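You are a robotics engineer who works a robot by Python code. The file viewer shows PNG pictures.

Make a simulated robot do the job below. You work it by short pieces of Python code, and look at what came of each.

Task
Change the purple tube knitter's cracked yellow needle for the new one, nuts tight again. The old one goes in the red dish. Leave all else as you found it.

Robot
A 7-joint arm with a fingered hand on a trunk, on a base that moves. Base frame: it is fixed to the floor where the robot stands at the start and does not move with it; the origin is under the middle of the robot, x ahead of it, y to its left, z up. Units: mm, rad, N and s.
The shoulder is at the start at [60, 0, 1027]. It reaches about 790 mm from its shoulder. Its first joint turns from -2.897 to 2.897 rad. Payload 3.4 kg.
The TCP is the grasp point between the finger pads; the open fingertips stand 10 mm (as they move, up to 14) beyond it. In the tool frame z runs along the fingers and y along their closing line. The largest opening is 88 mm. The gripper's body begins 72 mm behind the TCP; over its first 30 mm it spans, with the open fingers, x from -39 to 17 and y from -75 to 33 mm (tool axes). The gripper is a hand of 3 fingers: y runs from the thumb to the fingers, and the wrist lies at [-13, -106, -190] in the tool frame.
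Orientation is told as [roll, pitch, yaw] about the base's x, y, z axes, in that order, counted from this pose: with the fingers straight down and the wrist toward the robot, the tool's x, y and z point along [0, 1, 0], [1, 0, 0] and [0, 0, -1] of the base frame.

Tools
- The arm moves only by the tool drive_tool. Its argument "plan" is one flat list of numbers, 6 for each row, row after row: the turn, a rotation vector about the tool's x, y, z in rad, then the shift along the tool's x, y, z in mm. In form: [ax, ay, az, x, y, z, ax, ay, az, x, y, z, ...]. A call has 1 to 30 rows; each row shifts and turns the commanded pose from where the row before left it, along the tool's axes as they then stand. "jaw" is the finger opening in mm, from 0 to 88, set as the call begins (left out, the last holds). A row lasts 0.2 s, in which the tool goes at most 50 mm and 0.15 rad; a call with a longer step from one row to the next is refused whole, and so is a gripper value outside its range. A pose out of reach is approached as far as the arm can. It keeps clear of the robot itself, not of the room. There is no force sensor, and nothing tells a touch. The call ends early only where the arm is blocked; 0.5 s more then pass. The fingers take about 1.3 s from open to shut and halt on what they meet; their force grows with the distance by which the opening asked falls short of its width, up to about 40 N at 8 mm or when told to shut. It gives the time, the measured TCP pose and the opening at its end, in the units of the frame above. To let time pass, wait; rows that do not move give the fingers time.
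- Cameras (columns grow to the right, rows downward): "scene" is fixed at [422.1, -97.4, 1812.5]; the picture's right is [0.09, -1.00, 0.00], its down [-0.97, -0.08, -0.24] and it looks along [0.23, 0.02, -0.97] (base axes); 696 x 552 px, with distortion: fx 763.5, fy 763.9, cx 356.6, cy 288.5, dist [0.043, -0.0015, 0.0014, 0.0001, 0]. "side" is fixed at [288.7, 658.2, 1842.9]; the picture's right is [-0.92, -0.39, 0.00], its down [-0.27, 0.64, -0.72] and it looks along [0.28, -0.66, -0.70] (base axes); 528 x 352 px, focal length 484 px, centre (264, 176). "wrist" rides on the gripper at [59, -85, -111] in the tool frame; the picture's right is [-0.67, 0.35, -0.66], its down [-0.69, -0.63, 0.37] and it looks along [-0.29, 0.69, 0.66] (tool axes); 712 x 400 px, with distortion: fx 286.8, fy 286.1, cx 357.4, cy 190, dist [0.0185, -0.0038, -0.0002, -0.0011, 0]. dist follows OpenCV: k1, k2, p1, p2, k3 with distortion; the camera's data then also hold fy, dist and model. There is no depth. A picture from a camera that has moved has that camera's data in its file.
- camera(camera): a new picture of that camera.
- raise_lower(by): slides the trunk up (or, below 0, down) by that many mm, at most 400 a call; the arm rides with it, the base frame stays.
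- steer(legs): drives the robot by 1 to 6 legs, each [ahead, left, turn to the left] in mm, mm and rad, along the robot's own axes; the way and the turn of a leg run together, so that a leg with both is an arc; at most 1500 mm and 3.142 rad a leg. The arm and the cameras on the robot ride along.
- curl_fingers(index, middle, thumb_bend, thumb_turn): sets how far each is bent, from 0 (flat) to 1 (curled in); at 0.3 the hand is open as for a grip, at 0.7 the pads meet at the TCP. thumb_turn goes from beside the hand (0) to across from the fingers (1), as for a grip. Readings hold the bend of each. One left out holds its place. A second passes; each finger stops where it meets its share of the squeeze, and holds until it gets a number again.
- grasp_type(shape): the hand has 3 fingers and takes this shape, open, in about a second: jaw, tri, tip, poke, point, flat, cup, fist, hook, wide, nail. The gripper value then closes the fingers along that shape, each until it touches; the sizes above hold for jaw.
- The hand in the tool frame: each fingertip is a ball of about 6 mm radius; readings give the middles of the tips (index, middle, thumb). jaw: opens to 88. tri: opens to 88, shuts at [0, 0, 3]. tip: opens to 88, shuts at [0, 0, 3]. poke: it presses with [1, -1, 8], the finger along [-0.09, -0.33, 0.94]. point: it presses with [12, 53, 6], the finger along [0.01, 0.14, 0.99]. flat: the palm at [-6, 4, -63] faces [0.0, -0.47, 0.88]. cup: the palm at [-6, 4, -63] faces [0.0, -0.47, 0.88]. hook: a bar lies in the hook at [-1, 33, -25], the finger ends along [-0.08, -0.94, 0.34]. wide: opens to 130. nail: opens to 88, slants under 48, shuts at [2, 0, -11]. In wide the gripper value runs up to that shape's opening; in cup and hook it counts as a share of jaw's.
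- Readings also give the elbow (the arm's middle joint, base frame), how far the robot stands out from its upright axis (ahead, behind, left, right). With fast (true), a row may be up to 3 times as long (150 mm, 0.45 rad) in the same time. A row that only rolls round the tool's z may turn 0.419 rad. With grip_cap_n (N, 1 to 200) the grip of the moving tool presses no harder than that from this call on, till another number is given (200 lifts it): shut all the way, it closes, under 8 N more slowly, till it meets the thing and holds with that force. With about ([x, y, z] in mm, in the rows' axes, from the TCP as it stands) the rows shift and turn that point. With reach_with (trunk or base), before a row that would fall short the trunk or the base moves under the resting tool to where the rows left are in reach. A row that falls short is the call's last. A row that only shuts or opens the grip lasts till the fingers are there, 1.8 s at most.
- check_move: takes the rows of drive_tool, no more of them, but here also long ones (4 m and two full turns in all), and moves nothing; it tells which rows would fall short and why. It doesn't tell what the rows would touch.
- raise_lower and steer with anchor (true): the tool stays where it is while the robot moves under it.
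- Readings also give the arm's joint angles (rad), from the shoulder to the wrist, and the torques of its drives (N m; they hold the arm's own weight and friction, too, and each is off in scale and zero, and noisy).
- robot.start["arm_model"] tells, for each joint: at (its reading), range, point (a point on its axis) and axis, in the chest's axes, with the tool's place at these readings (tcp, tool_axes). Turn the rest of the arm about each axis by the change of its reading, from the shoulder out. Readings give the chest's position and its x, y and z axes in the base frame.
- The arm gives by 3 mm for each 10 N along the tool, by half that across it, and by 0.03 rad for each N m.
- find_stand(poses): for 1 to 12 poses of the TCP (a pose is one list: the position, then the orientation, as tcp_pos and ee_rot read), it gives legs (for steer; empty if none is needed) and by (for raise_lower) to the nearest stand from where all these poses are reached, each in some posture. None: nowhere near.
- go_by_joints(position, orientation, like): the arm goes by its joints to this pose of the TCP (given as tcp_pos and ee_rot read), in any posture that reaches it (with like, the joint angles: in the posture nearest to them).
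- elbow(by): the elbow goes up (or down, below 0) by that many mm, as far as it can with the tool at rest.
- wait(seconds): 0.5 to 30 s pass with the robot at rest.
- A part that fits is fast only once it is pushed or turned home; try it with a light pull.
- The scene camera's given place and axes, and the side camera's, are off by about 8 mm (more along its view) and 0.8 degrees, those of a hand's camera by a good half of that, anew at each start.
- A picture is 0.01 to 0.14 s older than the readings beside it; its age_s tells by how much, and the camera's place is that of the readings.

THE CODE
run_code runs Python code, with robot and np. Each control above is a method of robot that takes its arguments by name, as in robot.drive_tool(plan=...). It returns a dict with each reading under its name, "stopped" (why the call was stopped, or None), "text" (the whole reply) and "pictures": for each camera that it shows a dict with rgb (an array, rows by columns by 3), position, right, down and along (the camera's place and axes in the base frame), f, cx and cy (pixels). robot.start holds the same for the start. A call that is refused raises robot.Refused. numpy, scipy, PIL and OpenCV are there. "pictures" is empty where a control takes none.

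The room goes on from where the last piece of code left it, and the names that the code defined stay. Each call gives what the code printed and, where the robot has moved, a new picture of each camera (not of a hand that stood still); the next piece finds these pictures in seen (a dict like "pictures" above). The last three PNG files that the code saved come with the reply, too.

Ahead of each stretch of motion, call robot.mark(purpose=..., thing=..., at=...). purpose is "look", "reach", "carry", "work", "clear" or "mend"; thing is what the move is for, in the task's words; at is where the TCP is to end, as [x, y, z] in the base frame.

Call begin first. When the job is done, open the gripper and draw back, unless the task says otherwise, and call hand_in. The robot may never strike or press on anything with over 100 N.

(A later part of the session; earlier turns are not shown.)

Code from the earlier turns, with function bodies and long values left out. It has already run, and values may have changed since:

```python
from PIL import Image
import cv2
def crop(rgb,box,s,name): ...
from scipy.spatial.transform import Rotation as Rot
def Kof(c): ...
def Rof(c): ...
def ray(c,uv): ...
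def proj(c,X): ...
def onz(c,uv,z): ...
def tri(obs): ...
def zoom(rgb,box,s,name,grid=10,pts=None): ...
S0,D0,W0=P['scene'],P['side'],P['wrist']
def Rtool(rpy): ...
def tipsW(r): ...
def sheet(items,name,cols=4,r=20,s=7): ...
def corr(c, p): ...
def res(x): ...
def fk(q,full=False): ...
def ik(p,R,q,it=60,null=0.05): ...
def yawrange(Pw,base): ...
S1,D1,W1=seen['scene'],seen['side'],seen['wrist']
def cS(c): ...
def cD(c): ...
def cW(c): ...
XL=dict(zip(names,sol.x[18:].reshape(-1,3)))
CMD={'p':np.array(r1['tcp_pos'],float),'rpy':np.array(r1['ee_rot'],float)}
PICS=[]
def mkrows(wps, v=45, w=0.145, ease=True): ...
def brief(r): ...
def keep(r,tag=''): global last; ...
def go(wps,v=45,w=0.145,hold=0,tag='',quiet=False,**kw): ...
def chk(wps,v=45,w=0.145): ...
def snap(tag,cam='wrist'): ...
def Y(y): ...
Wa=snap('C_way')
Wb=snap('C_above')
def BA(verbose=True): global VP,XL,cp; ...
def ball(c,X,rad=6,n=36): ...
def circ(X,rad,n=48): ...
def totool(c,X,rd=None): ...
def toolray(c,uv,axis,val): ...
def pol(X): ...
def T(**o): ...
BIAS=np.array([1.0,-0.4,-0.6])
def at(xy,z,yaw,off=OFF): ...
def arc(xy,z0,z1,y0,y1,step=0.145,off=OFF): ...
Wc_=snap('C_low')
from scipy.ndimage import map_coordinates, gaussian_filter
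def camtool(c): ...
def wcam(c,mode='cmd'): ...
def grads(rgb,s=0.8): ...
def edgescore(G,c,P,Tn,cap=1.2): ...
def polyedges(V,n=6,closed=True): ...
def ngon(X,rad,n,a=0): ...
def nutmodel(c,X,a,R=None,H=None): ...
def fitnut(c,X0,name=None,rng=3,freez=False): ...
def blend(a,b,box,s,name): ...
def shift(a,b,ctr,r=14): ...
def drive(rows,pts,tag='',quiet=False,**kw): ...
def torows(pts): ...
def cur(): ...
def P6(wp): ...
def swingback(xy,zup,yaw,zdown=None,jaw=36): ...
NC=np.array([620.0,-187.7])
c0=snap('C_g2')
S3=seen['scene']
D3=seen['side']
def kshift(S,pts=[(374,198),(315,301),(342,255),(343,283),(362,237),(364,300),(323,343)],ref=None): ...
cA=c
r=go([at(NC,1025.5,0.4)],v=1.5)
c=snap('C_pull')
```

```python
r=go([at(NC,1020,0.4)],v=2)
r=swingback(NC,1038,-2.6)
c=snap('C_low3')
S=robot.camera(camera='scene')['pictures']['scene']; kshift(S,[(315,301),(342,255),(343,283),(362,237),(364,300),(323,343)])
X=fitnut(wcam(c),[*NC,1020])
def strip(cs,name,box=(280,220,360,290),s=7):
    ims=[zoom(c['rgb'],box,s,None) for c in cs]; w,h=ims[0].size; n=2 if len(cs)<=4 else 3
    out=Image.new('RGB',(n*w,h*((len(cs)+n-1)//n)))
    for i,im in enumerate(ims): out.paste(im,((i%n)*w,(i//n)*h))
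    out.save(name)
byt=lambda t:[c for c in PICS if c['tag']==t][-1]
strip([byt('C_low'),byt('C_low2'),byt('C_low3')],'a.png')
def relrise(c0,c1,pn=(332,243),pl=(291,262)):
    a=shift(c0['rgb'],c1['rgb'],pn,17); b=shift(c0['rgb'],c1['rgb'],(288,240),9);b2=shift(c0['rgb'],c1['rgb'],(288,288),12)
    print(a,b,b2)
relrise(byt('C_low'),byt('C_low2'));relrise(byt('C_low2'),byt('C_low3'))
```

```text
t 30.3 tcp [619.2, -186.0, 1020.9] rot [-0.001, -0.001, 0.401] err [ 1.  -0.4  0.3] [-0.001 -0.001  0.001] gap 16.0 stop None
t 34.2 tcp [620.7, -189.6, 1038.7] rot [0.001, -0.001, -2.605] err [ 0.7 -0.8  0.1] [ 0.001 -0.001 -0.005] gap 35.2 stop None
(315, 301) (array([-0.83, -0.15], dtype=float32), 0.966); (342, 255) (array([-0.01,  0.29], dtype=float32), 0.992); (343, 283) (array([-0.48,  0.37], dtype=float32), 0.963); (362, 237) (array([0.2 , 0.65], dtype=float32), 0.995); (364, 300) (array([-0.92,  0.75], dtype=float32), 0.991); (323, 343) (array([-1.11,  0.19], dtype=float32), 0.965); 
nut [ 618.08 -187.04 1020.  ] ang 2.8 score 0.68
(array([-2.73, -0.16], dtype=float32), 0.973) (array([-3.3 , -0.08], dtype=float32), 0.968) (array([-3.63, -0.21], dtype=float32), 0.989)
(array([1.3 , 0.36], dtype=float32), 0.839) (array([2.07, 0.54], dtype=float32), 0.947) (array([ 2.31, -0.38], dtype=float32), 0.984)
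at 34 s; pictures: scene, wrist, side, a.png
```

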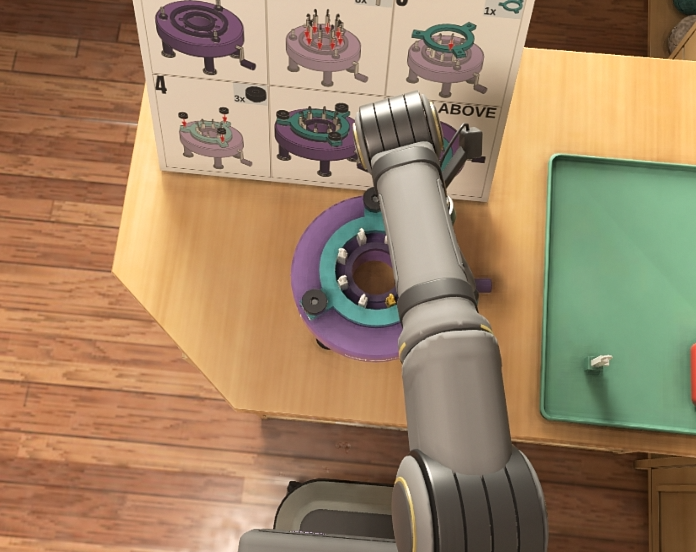

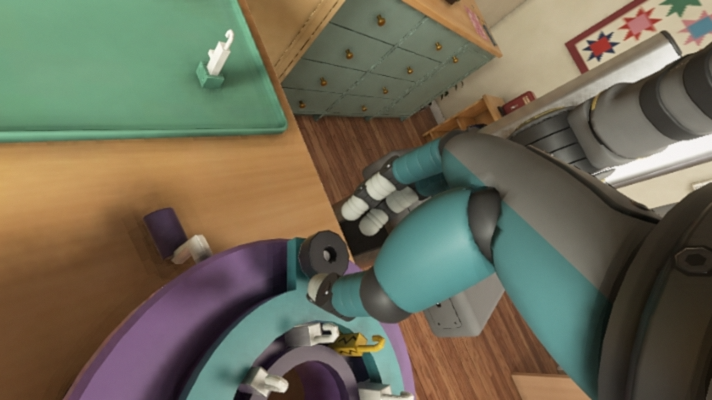

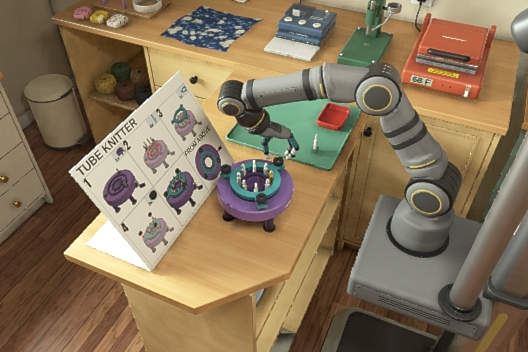

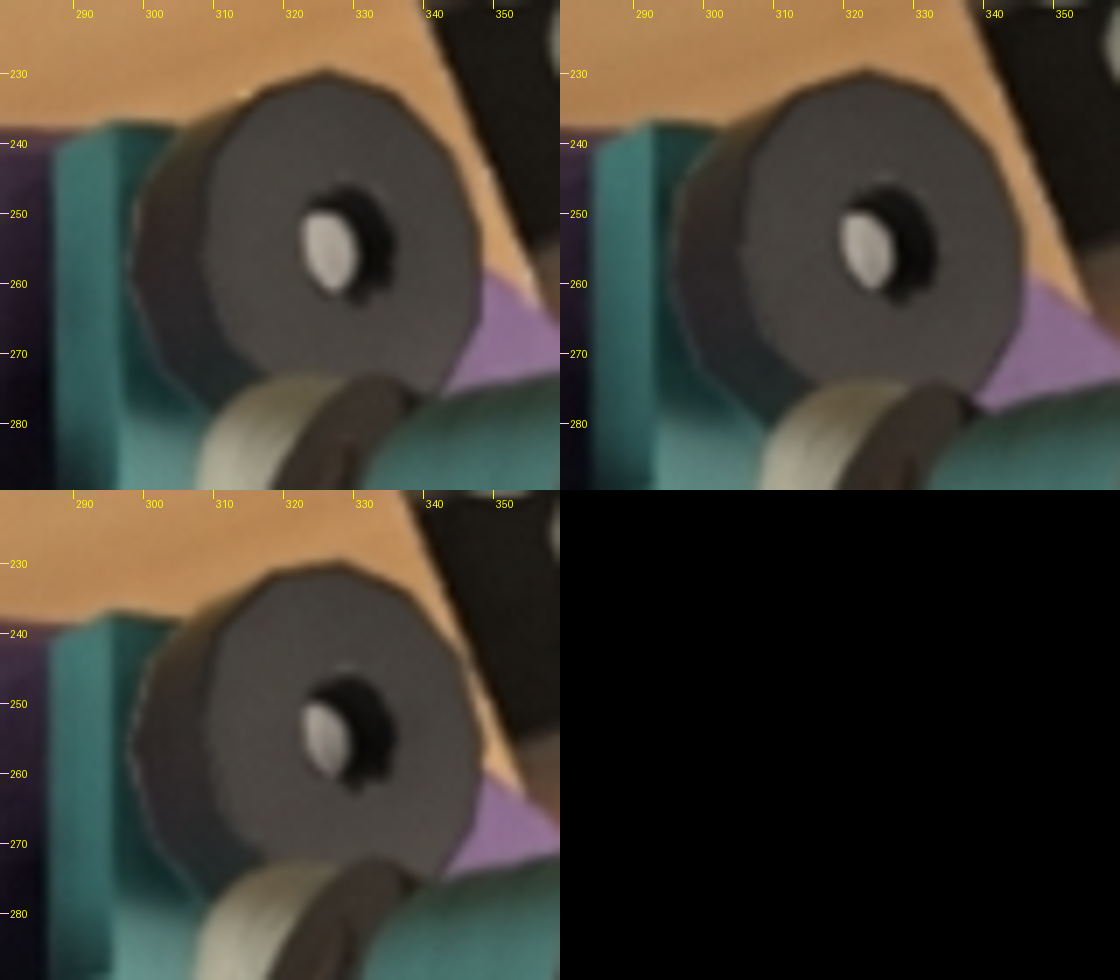

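```python
def studdepth(c,u0=329,v0=254):
    g=cv2.cvtColor(c['rgb'],cv2.COLOR_RGB2GRAY).astype(float)
    sub=gaussian_filter(g,1.5)[v0-8:v0+9,u0-14:u0+8]; j,i=np.unravel_index(sub.argmax(),sub.shape); u,v=u0-14+i,v0-8+j
    xs=np.arange(0,26,.05); pr=np.mean([map_coordinates(g,[v+dv+0*xs,u+xs],order=3) for dv in (-1,0,1)],0); d=np.gradient(gaussian_filter(pr,8))
    e1=xs[np.argmin(d[:160])]; k=int(e1/.05); e2=xs[k+np.argmax(d[k:k+220])]
    return round(e2-e1,2)
print([studdepth(byt(t)) for t in ('C_low','C_low2','C_low3')])
def stroke(xy,z,y0,y1,dz,cap=20):
    go([at(xy,z-0.7,y0)],v=10,quiet=True)
    r=go([],hold=1,jaw=0,grip_cap_n=cap); print(r['fingertips'])
    r=go(arc(xy,z,z+dz,y0,y1,0.145)); print(r['fingertips'],r['joint torques'])
NC=np.array([618.8,-187.2])
stroke(NC,1020,-2.6,0.4,0.5)
r=swingback(NC,1038,-2.6)
c=snap('C_low4'); print(studdepth(c))
S=robot.camera(camera='scene')['pictures']['scene']; kshift(S,[(315,301),(342,255),(343,283),(362,237),(364,300),(323,343)])
X=fitnut(wcam(c),[*NC,1020.5])
strip([byt(t) for t in ('C_low','C_low2','C_low3','C_low4')],'a.png')
```

```text
[np.float64(6.0), np.float64(6.45), np.float64(7.25)]
t 37.1 tcp [619.3, -188.5, 1019.5] rot [0.001, 0.0, -2.602] err [ 0.5 -0.2 -0.4] [ 0.001  0.    -0.002] gap 18.0 stop None
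[[5.6, 14.7, 4.1], [-9.4, 16.6, 3.1], [0.4, -17.4, 2.4]]
t 41.8 tcp [617.8, -183.8, 1020.0] rot [-0.002, 0.0, 0.402] err [ 0.8  1.3 -1.1] [-0.002  0.     0.002] gap 18.0 stop None
[[5.0, 13.0, 2.9], [-10.2, 14.9, 2.5], [0.2, -16.1, 1.9]] [-0.53, -2.55, 0.95, -6.35, 0.24, 0.18, 0.01]
t 45.6 tcp [620.4, -186.5, 1036.8] rot [0.0, 0.001, -2.602] err [ 1.6  1.8 -1.8] [ 0.     0.001 -0.002] gap 35.3 stop None
7.75
(315, 301) (array([-0.81, -0.2 ], dtype=float32), 0.952); (342, 255) (array([-0.02,  0.3 ], dtype=float32), 0.992); (343, 283) (array([-0.42,  0.34], dtype=float32), 0.966); (362, 237) (array([0.32, 0.59], dtype=float32), 0.992); (364, 300) (array([-0.91,  0.74], dtype=float32), 0.99); (323, 343) (array([-1.09,  0.18], dtype=float32), 0.966); 
nut [ 615.75 -188.3  1020.5 ] ang 25.6 score 0.724
at 46 s; pictures: scene, wrist, side, a.png
```

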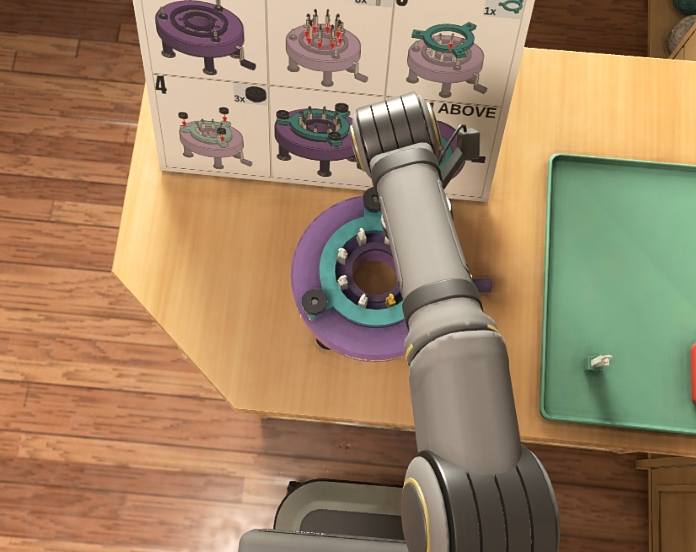

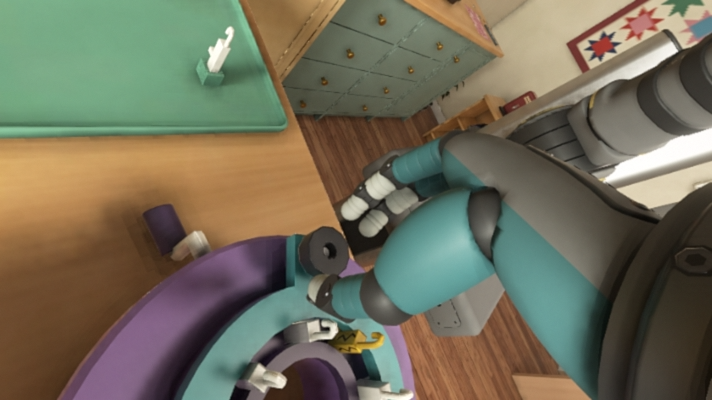

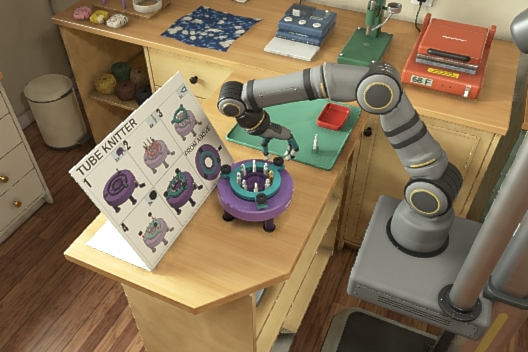

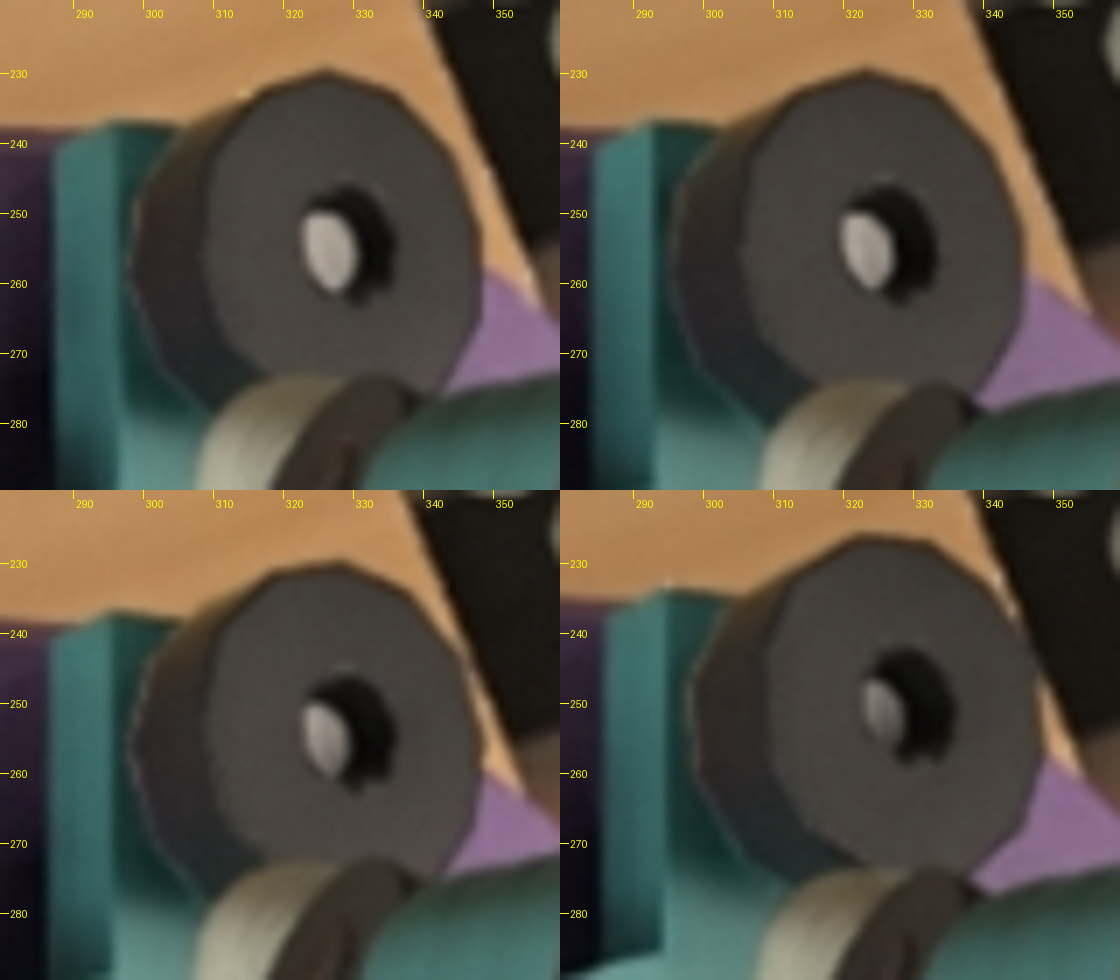

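```python
for t,z in (('C_low',1019),('C_low2',1019.5),('C_low3',1020),('C_low4',1020.5)): fitnut(wcam(byt(t),'read'),[*NC,z]);fitnut(cW(byt(t)),[*NC,z])
NC=np.array([618.8,-187.4])
stroke(NC,1020.8,-2.6,0.4,0.5)
r=swingback(NC,1038,-2.6); print(r['joint angles'])
c=snap('C_low5'); print(studdepth(c))
S=robot.camera(camera='scene')['pictures']['scene']; kshift(S,[(315,301),(342,255),(343,283),(362,237),(364,300),(323,343)])
X=fitnut(wcam(c,'read'),[*NC,1021])
strip([byt(t) for t in ('C_low2','C_low3','C_low4','C_low5')],'a.png')
```

```text
nut [ 621.34 -187.06 1019.  ] ang 19.7 score 0.696
nut [ 620.77 -186.7  1019.  ] ang 19.5 score 0.696
nut [ 619.44 -187.79 1019.5 ] ang 18.2 score 0.706
nut [ 618.41 -186.66 1019.5 ] ang 17.8 score 0.704
nut [ 617.22 -187.44 1020.  ] ang 3.3 score 0.674
nut [ 617.09 -186.11 1020.  ] ang 4.8 score 0.674
nut [ 616.96 -186.18 1020.5 ] ang 23.0 score 0.718
nut [ 615.21 -187.44 1020.5 ] ang 25.0 score 0.725
t 48.1 tcp [621.0, -188.6, 1018.1] rot [0.001, 0.002, -2.598] err [ 2.2 -0.1 -2.6] [0.001 0.002 0.002] gap 19.5 stop None
[[4.0, 15.5, 3.2], [-9.8, 14.9, 2.4], [0.9, -15.8, 2.0]]
t 52.8 tcp [617.3, -183.3, 1019.1] rot [-0.003, 0.001, 0.405] err [ 0.3  2.  -2.8] [-0.003  0.001  0.005] gap 18.7 stop None
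[[6.8, 13.0, 2.8], [-9.8, 14.9, 2.4], [0.2, -15.9, 1.8]] [-2.72, -3.67, 2.4, -8.17, 0.67, 0.13, 0.1]
t 57.0 tcp [620.9, -185.5, 1035.8] rot [-0.003, -0.005, -2.599] err [ 2.1  3.  -2.8] [-0.003 -0.005  0.001] gap 36.9 stop None
[0.147, 0.543, 0.377, 1.391, -0.389, 1.868, 2.845]
8.6
(315, 301) (array([-0.85, -0.15], dtype=float32), 0.956); (342, 255) (array([-0.03,  0.29], dtype=float32), 0.992); (343, 283) (array([-0.47,  0.37], dtype=float32), 0.965); (362, 237) (array([0.2 , 0.65], dtype=float32), 0.995); (364, 300) (array([-0.94,  0.71], dtype=float32), 0.992); (323, 343) (array([-1.11,  0.16], dtype=float32), 0.955); 
nut [ 616.68 -186.28 1021.  ] ang 21.1 score 0.731
at 57 s; pictures: scene, wrist, side, a.png
```

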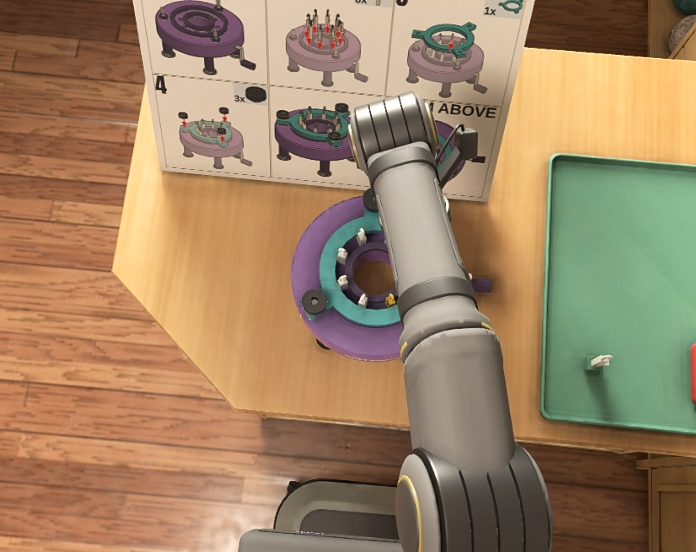

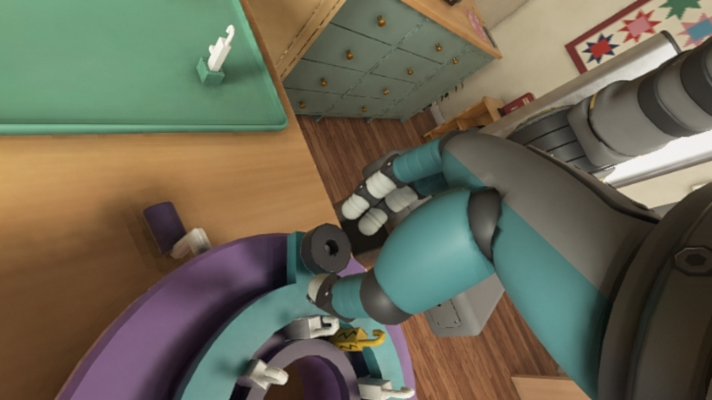

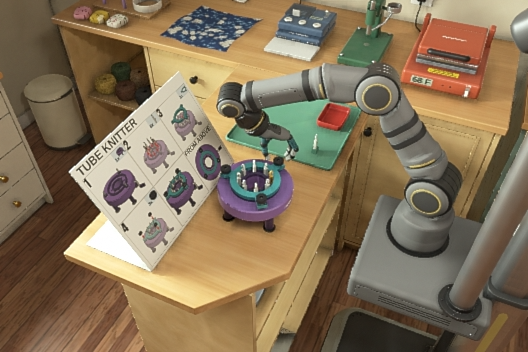

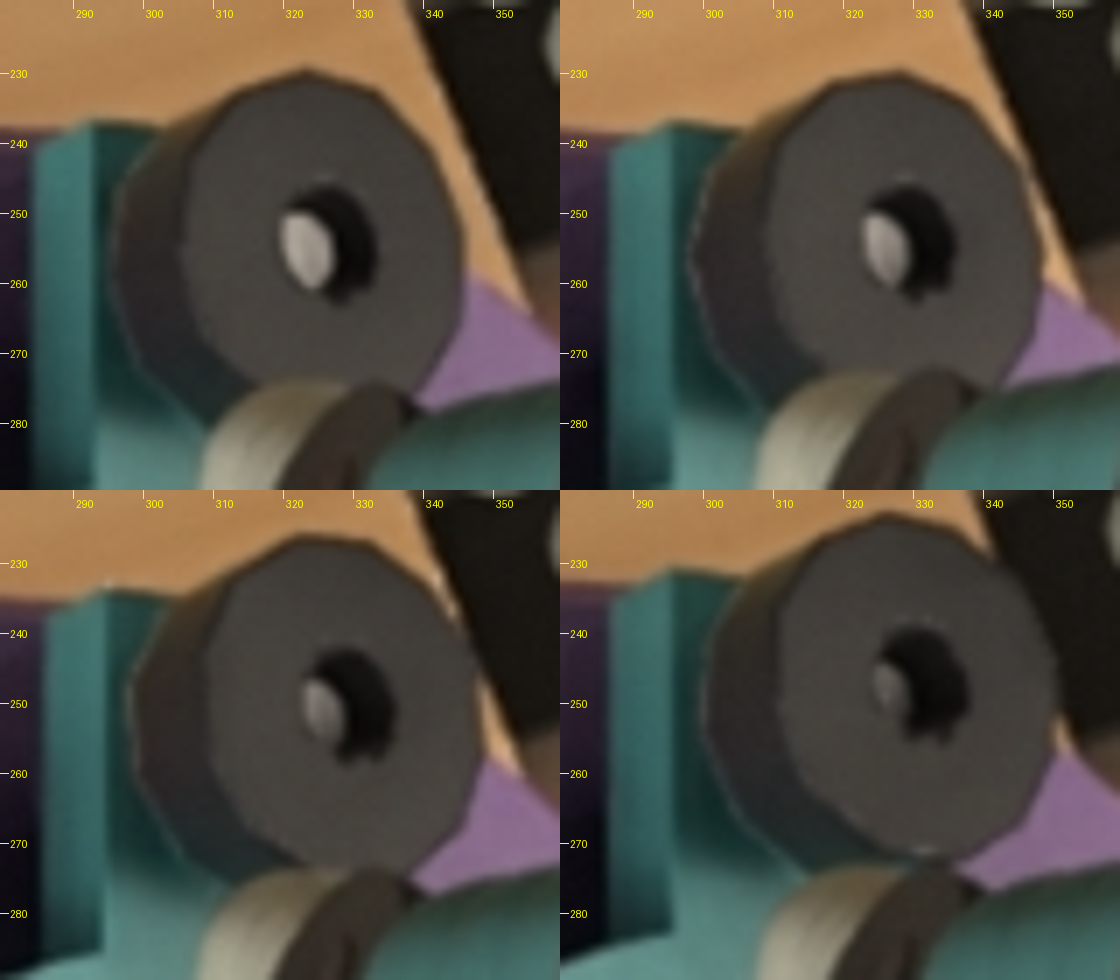

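```python
rd=byt('C_t3')['read']; Rr=Rtool(rd['ee_rot']); p0=np.array(rd['tcp_pos'])
grid=np.array([p0+Rr@[5,y,z] for y in (-40,-30,-20,20,30,40) for z in (0,-10,-20,-30)])
zoom(D3['rgb'],(255,125,305,175),20,'a.png',pts=np.vstack([proj(cD(D3),grid),proj(cD(D3),tipsW(rd))]))
c=byt('C_t3')
grid=np.array([p0+Rr@[x,y,z] for x in (9,) for y in (10,20,30,40) for z in (0,-10,-20,-30)])
zoom(c['rgb'],(310,140,430,260),9,'b.png',pts=proj(wcam(c,'read'),grid))
zoom(S3['rgb'],(395,240,465,320),13,'c.png',pts=proj(cS(S3),tipsW(rd)))
```

```text
at 57 s; pictures: a.png, b.png, c.png
```

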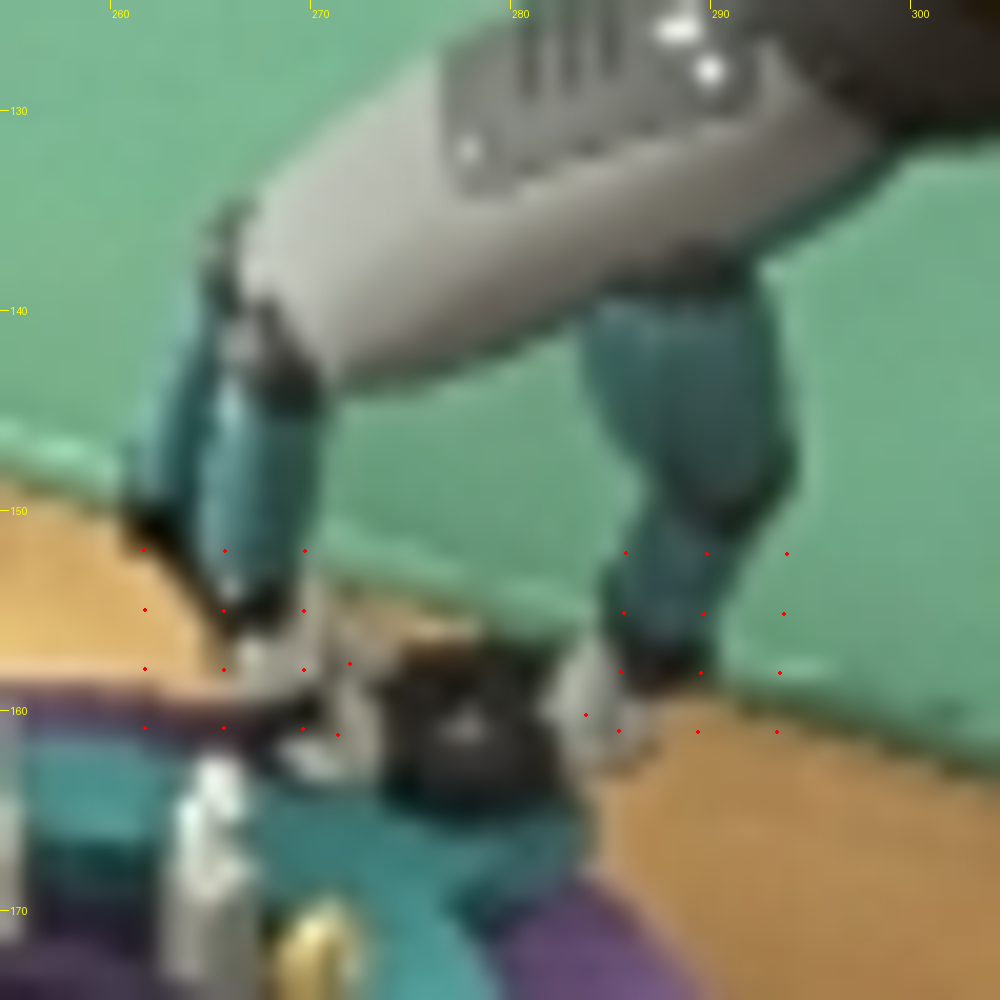

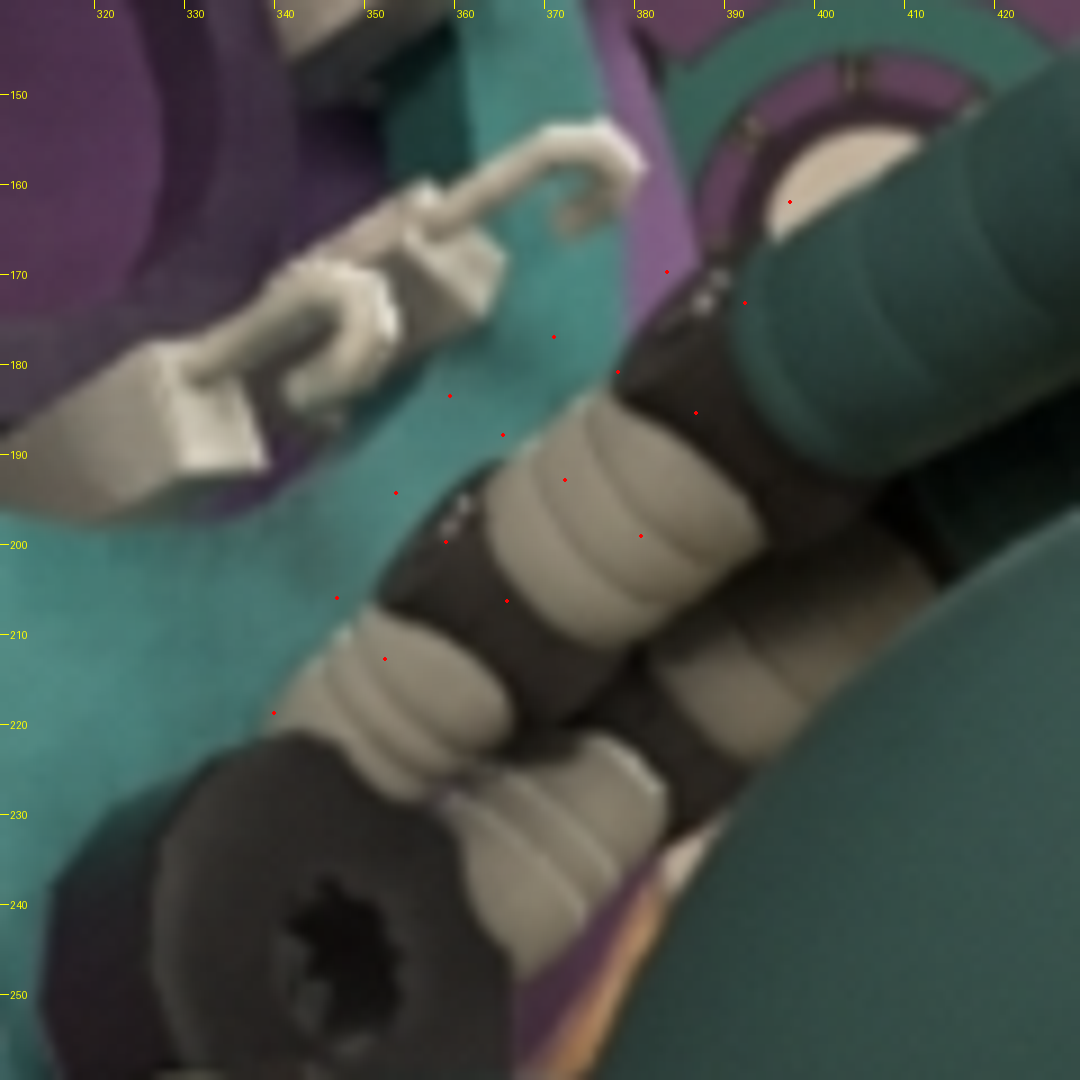

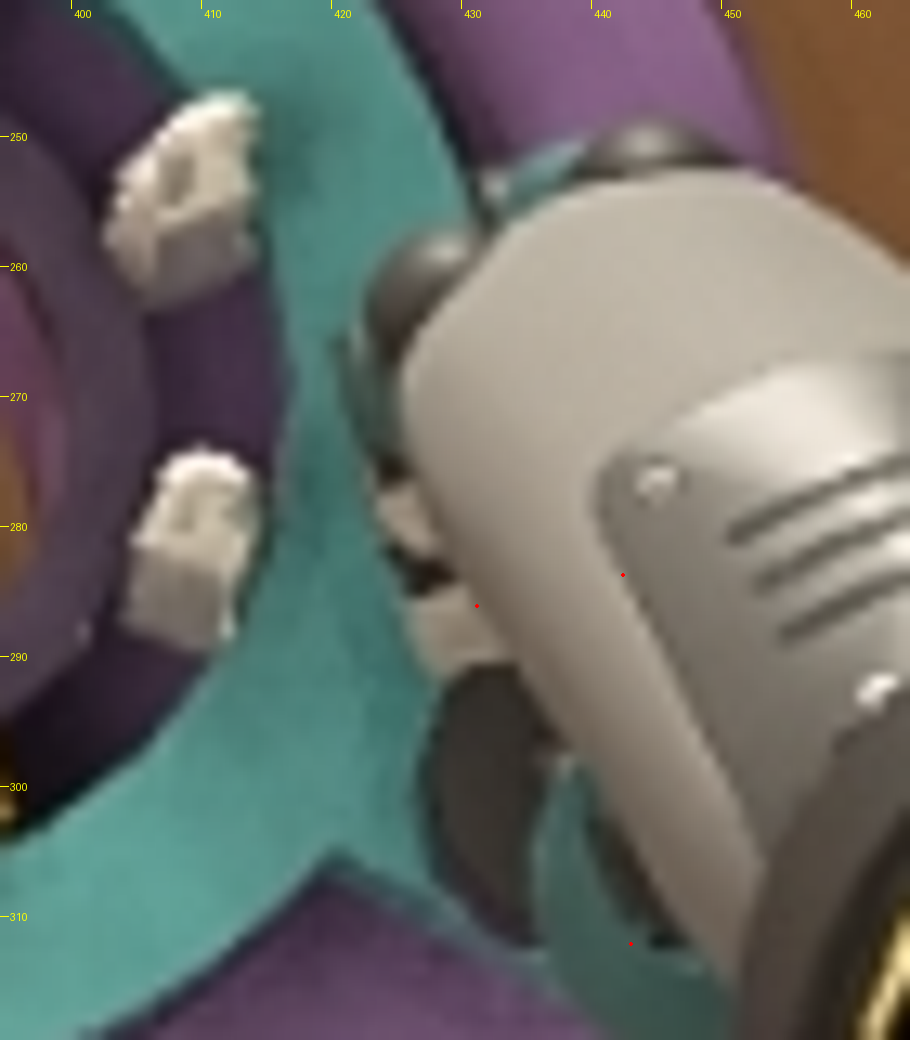

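```python
CMD['p']=CMD['p']+BIAS; BIAS=np.zeros(3)
def sync(g=0.85,go_=0.5):
    CMD['p']=CMD['p']+g*(np.array(last['tcp_pos'])-CMD['p'])
    d=(np.array(last['ee_rot'])-CMD['rpy']+np.pi)%(2*np.pi)-np.pi
    CMD['rpy']=CMD['rpy']+go_*d
def stroke(xy,z,y0,y1,dz,cap=20):
    sync(); go([at(xy,z,y0)],v=10)
    r=go([],hold=1,jaw=0,grip_cap_n=cap); print(r['fingertips'])
    sync(.5)
    r=go(arc(xy,z,z+dz,y0,y1,0.145)); print(r['fingertips'],r['joint torques'])
NC=np.array([618.0,-186.8])
stroke(NC,1021.5,-2.6,0.4,0.6)
sync(.5)
r=swingback(NC,1039,-2.6); print(r['joint angles'])
c=snap('C_low6'); print(studdepth(c))
S=robot.camera(camera='scene')['pictures']['scene']; kshift(S,[(315,301),(342,255),(343,283),(362,237),(364,300),(323,343)])
X=fitnut(wcam(c,'read'),[*NC,1022])
strip([byt(t) for t in ('C_low3','C_low4','C_low5','C_low6')],'a.png')
```

```text
t 58.0 tcp [620.2, -188.0, 1022.2] rot [-0.003, -0.005, -2.598] err [1.2 0.3 0.7] [-0.003 -0.005  0.002] gap 36.9 stop None
t 59.6 tcp [620.6, -187.6, 1021.0] rot [-0.003, -0.005, -2.598] err [ 1.6  0.7 -0.5] [-0.003 -0.005  0.002] gap 20.5 stop None
[[6.4, 15.1, 2.4], [-8.2, 14.5, 3.4], [1.2, -17.5, 1.9]]
t 64.3 tcp [618.4, -184.8, 1022.0] rot [-0.006, -0.004, 0.409] err [ 1.2  0.3 -0.1] [-0.006 -0.004  0.009] gap 17.5 stop None
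[[6.4, 15.1, 2.4], [-9.2, 16.7, 4.2], [-1.1, -14.7, 1.7]] [0.11, -3.01, 0.11, -7.3, 0.14, 0.02, -0.05]
t 68.9 tcp [618.2, -189.0, 1039.1] rot [-0.001, 0.002, -2.6] err [-0.8 -0.7  0.1] [-0.001  0.002  0.   ] gap 36.2 stop None
[0.175, 0.524, 0.398, 1.414, -0.393, 1.862, 2.841]
9.7
(315, 301) (array([-0.86, -0.14], dtype=float32), 0.961); (342, 255) (array([0.03, 0.3 ], dtype=float32), 0.992); (343, 283) (array([-0.47,  0.4 ], dtype=float32), 0.962); (362, 237) (array([0.23, 0.67], dtype=float32), 0.995); (364, 300) (array([-0.96,  0.71], dtype=float32), 0.992); (323, 343) (array([-1.1,  0.2], dtype=float32), 0.955); 
nut [ 617.31 -185.64 1022.  ] ang 17.0 score 0.709
at 69 s; pictures: scene, wrist, side, a.png
```

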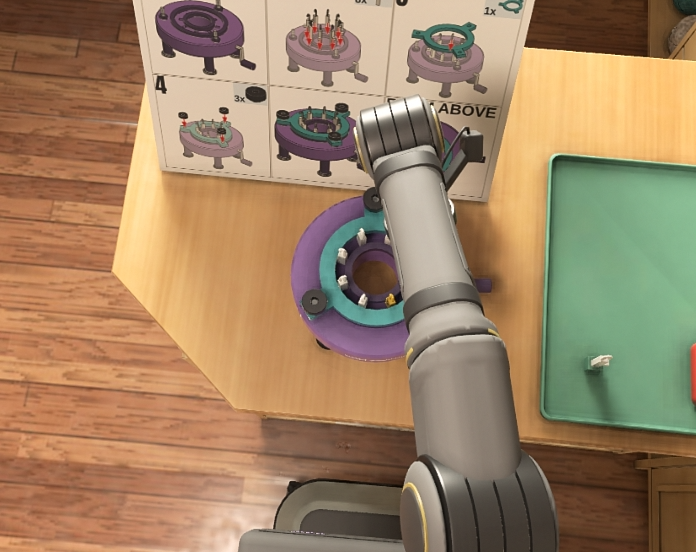

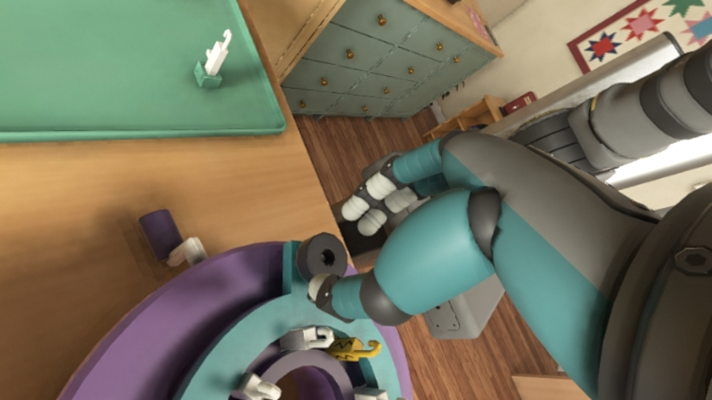

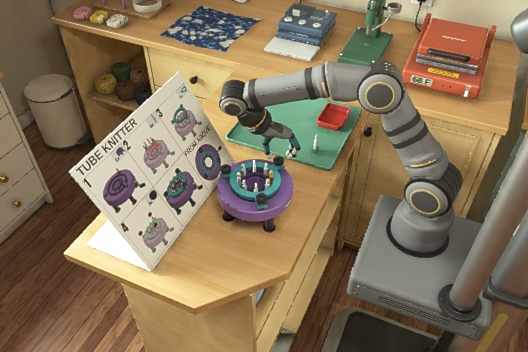

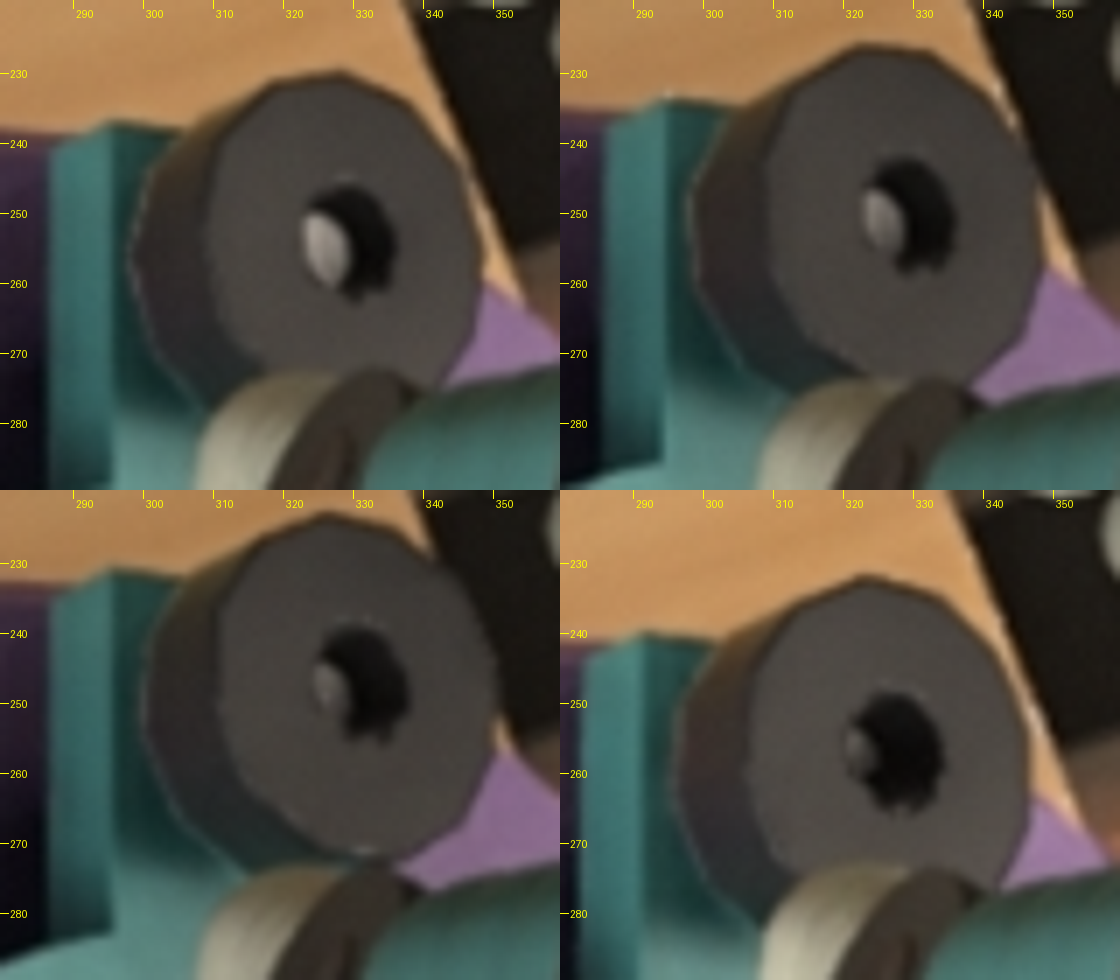

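```python
def holefit(c,cam,X0):
    return fitnut(cam,X0)
def lugpts(k,cen,rot,z=1004.1):
    a=np.radians({'A':6.15,'B':126.15,'C':-113.85}[k])+rot; e=np.array([np.cos(a),np.sin(a),0]); t=np.array([-np.sin(a),np.cos(a),0]); o=np.array([cen[0],cen[1],z])
    return o,e,t
def lugmodel(cam,X,a,hw=12.2,L=13,inner=-15,th=8):
    e=np.array([np.cos(a),np.sin(a),0]); t=np.array([-np.sin(a),np.cos(a),0]); Ps=[];Ts=[]
    V=np.array([X+inner*e+hw*t,X+L*e+hw*t,X+L*e-hw*t,X+inner*e-hw*t])
    P,T_=polyedges(V,14,False); Ps.append(P);Ts.append(T_)
    P,T_=polyedges(V-[0,0,th],14,False); n=np.c_[-T_[:,1],T_[:,0]]; vis=((cam['position'][:2]-P[:,:2])*n).sum(1)>0; Ps.append(P[vis]);Ts.append(T_[vis])
    return np.vstack(Ps),np.vstack(Ts)
def edge_u(c,u0,v0,w=5,hh=3,sign=0):
    g=np.sqrt(c['rgb'].astype(float)); xs=np.arange(u0-w,u0+w,.05)
    d=sum(np.gradient(gaussian_filter(np.mean([map_coordinates(g[...,k],[v0+dv+0*xs,xs],order=3) for dv in range(-hh,hh+1)],0),10))**2 for k in range(3))
    return xs[d.argmax()]
import io,contextlib
def Cheight(c):
    with contextlib.redirect_stdout(io.StringIO()): X=fitnut(wcam(c,'read'),[*NC,1021],rng=4)
    u,v=proj(wcam(c,'read'),X)[0]
    e=edge_u(c,u-36,v-2,4.5); return round(u-e,2)
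print([Cheight(byt(t)) for t in ('C_low','C_low2','C_low3','C_low4','C_low5','C_low6')])
NC=np.array([617.8,-186.3])
stroke(NC,1022,-2.6,0.4,0.6)
sync(.5)
r=swingback(NC,1039.5,-2.6)
c=snap('C_low7'); print(Cheight(c))
S=robot.camera(camera='scene')['pictures']['scene']; kshift(S,[(315,301),(343,283),(362,237)])
strip([byt(t) for t in ('C_low4','C_low5','C_low6','C_low7')],'a.png')
```

```text
[np.float64(33.55), np.float64(33.75), np.float64(33.55), np.float64(35.55), np.float64(36.4), np.float64(36.7)]
t 69.7 tcp [618.5, -188.6, 1021.5] rot [-0.001, 0.002, -2.6] err [-0.3 -0.8 -0.5] [-0.001  0.002  0.   ] gap 36.2 stop None
t 71.1 tcp [618.4, -188.7, 1021.5] rot [-0.001, 0.002, -2.6] err [-0.4 -0.9 -0.5] [-0.001  0.002  0.   ] gap 21.7 stop None
[[4.8, 14.0, 2.8], [-8.5, 13.4, 2.9], [0.1, -19.3, 2.1]]
t 75.8 tcp [617.6, -185.6, 1021.9] rot [-0.011, -0.004, 0.401] err [ 0.6 -1.  -0.7] [-0.011 -0.004  0.001] gap 18.3 stop None
[[4.8, 14.0, 2.8], [-10.4, 12.5, 2.3], [1.6, -18.3, 1.8]] [-2.3, -3.28, 2.15, -6.35, 0.45, 0.7, 0.14]
t 79.8 tcp [618.6, -187.8, 1040.1] rot [-0.006, -0.001, -2.597] err [-0.2  0.   0.6] [-0.006 -0.001  0.003] gap 36.0 stop None
36.4
(315, 301) (array([-2.25, -0.32], dtype=float32), 0.853); (343, 283) (array([-1.56,  0.86], dtype=float32), 0.988); (362, 237) (array([0.05, 1.43], dtype=float32), 0.987);
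at 80 s; pictures: scene, wrist, side, a.png
```

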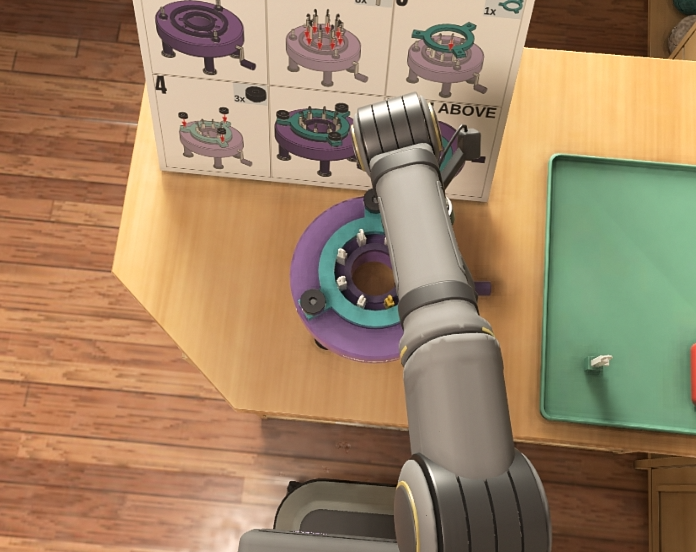

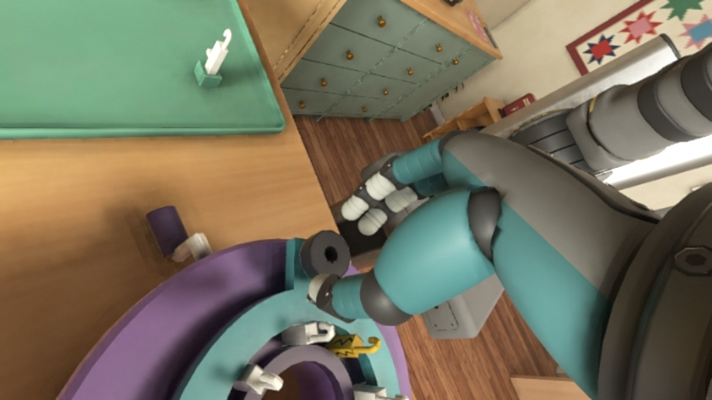

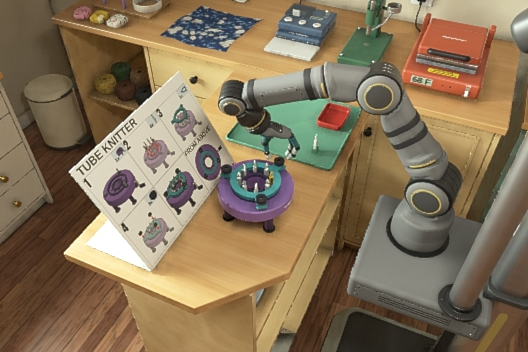

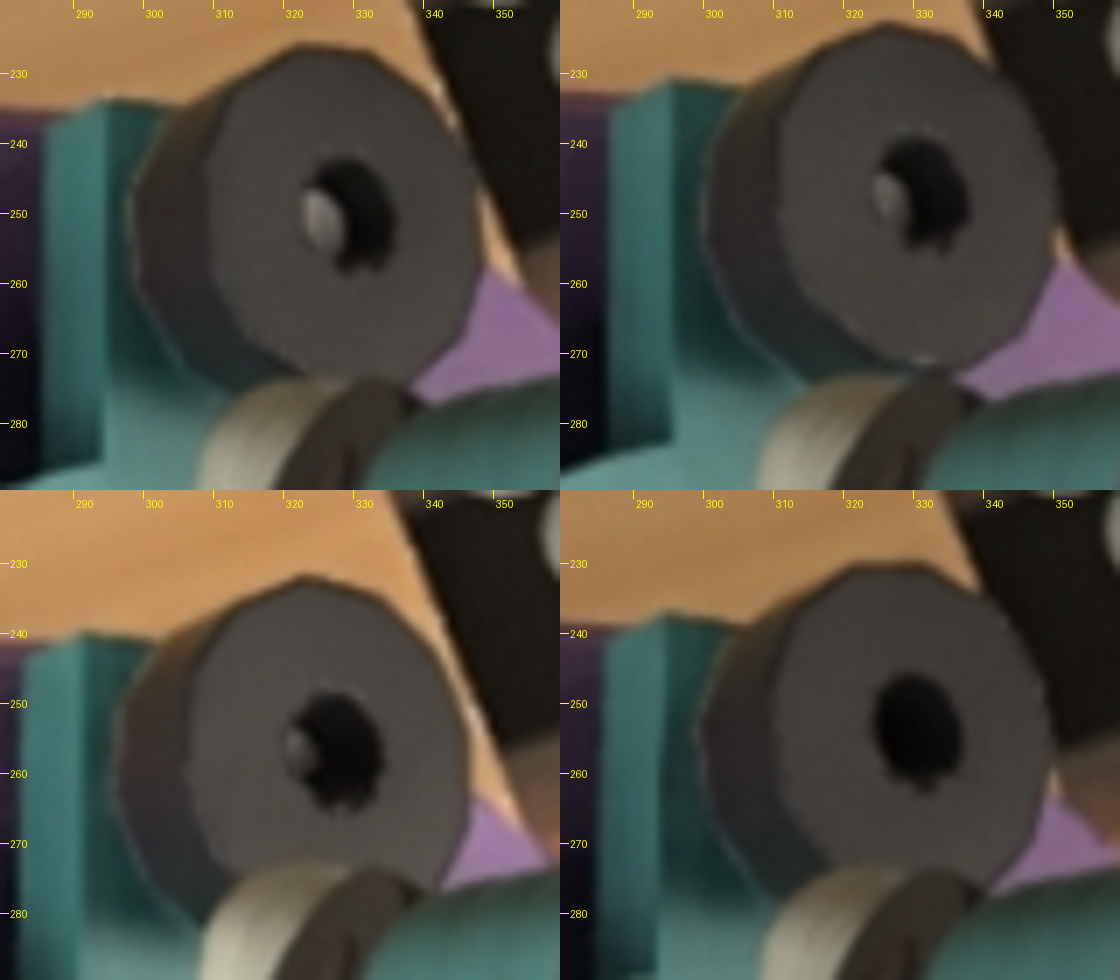

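```python
c1,c2=byt('C_low'),byt('C_t2')
def pc(c,X):
    with contextlib.redirect_stdout(io.StringIO()): X=fitnut(cW(c),X,rng=4)
    return tuple(np.round(proj(cW(c),X)[0],2))
print([pc(c,XL['C']+[0,0,2]) for c in (W1,Wa,Wb,c1,c2)],pc(c2,XL['A']+[0,0,2]),pc(c2,XL['B']+[0,0,2]),pc(W1,XL['A']+[0,0,2]),[pc(W0,XL[k]+[0,0,2]) for k in 'ABC'])
sheet([(c1,(234,32)),(c1,(286,128)),(c1,(296,290)),(c2,(307,224)),(c2,(662,128)),(c2,(443,295)),(c2,(204,68)),(c2,(432,88))],'a.png',s=7)
```

```text
[(np.float64(155.43), np.float64(154.15)), (np.float64(215.84), np.float64(251.97)), (np.float64(297.46), np.float64(256.01)), (np.float64(329.77), np.float64(254.58)), (np.float64(351.03), np.float64(245.22))] (np.float64(382.84), np.float64(97.26)) (np.float64(193.83), np.float64(10.23)) (np.float64(172.64), np.float64(52.84)) [(np.float64(363.51), np.float64(82.59)), (np.float64(304.87), np.float64(85.1)), (np.float64(375.44), np.float64(153.39))]
at 80 s; pictures: a.png
```

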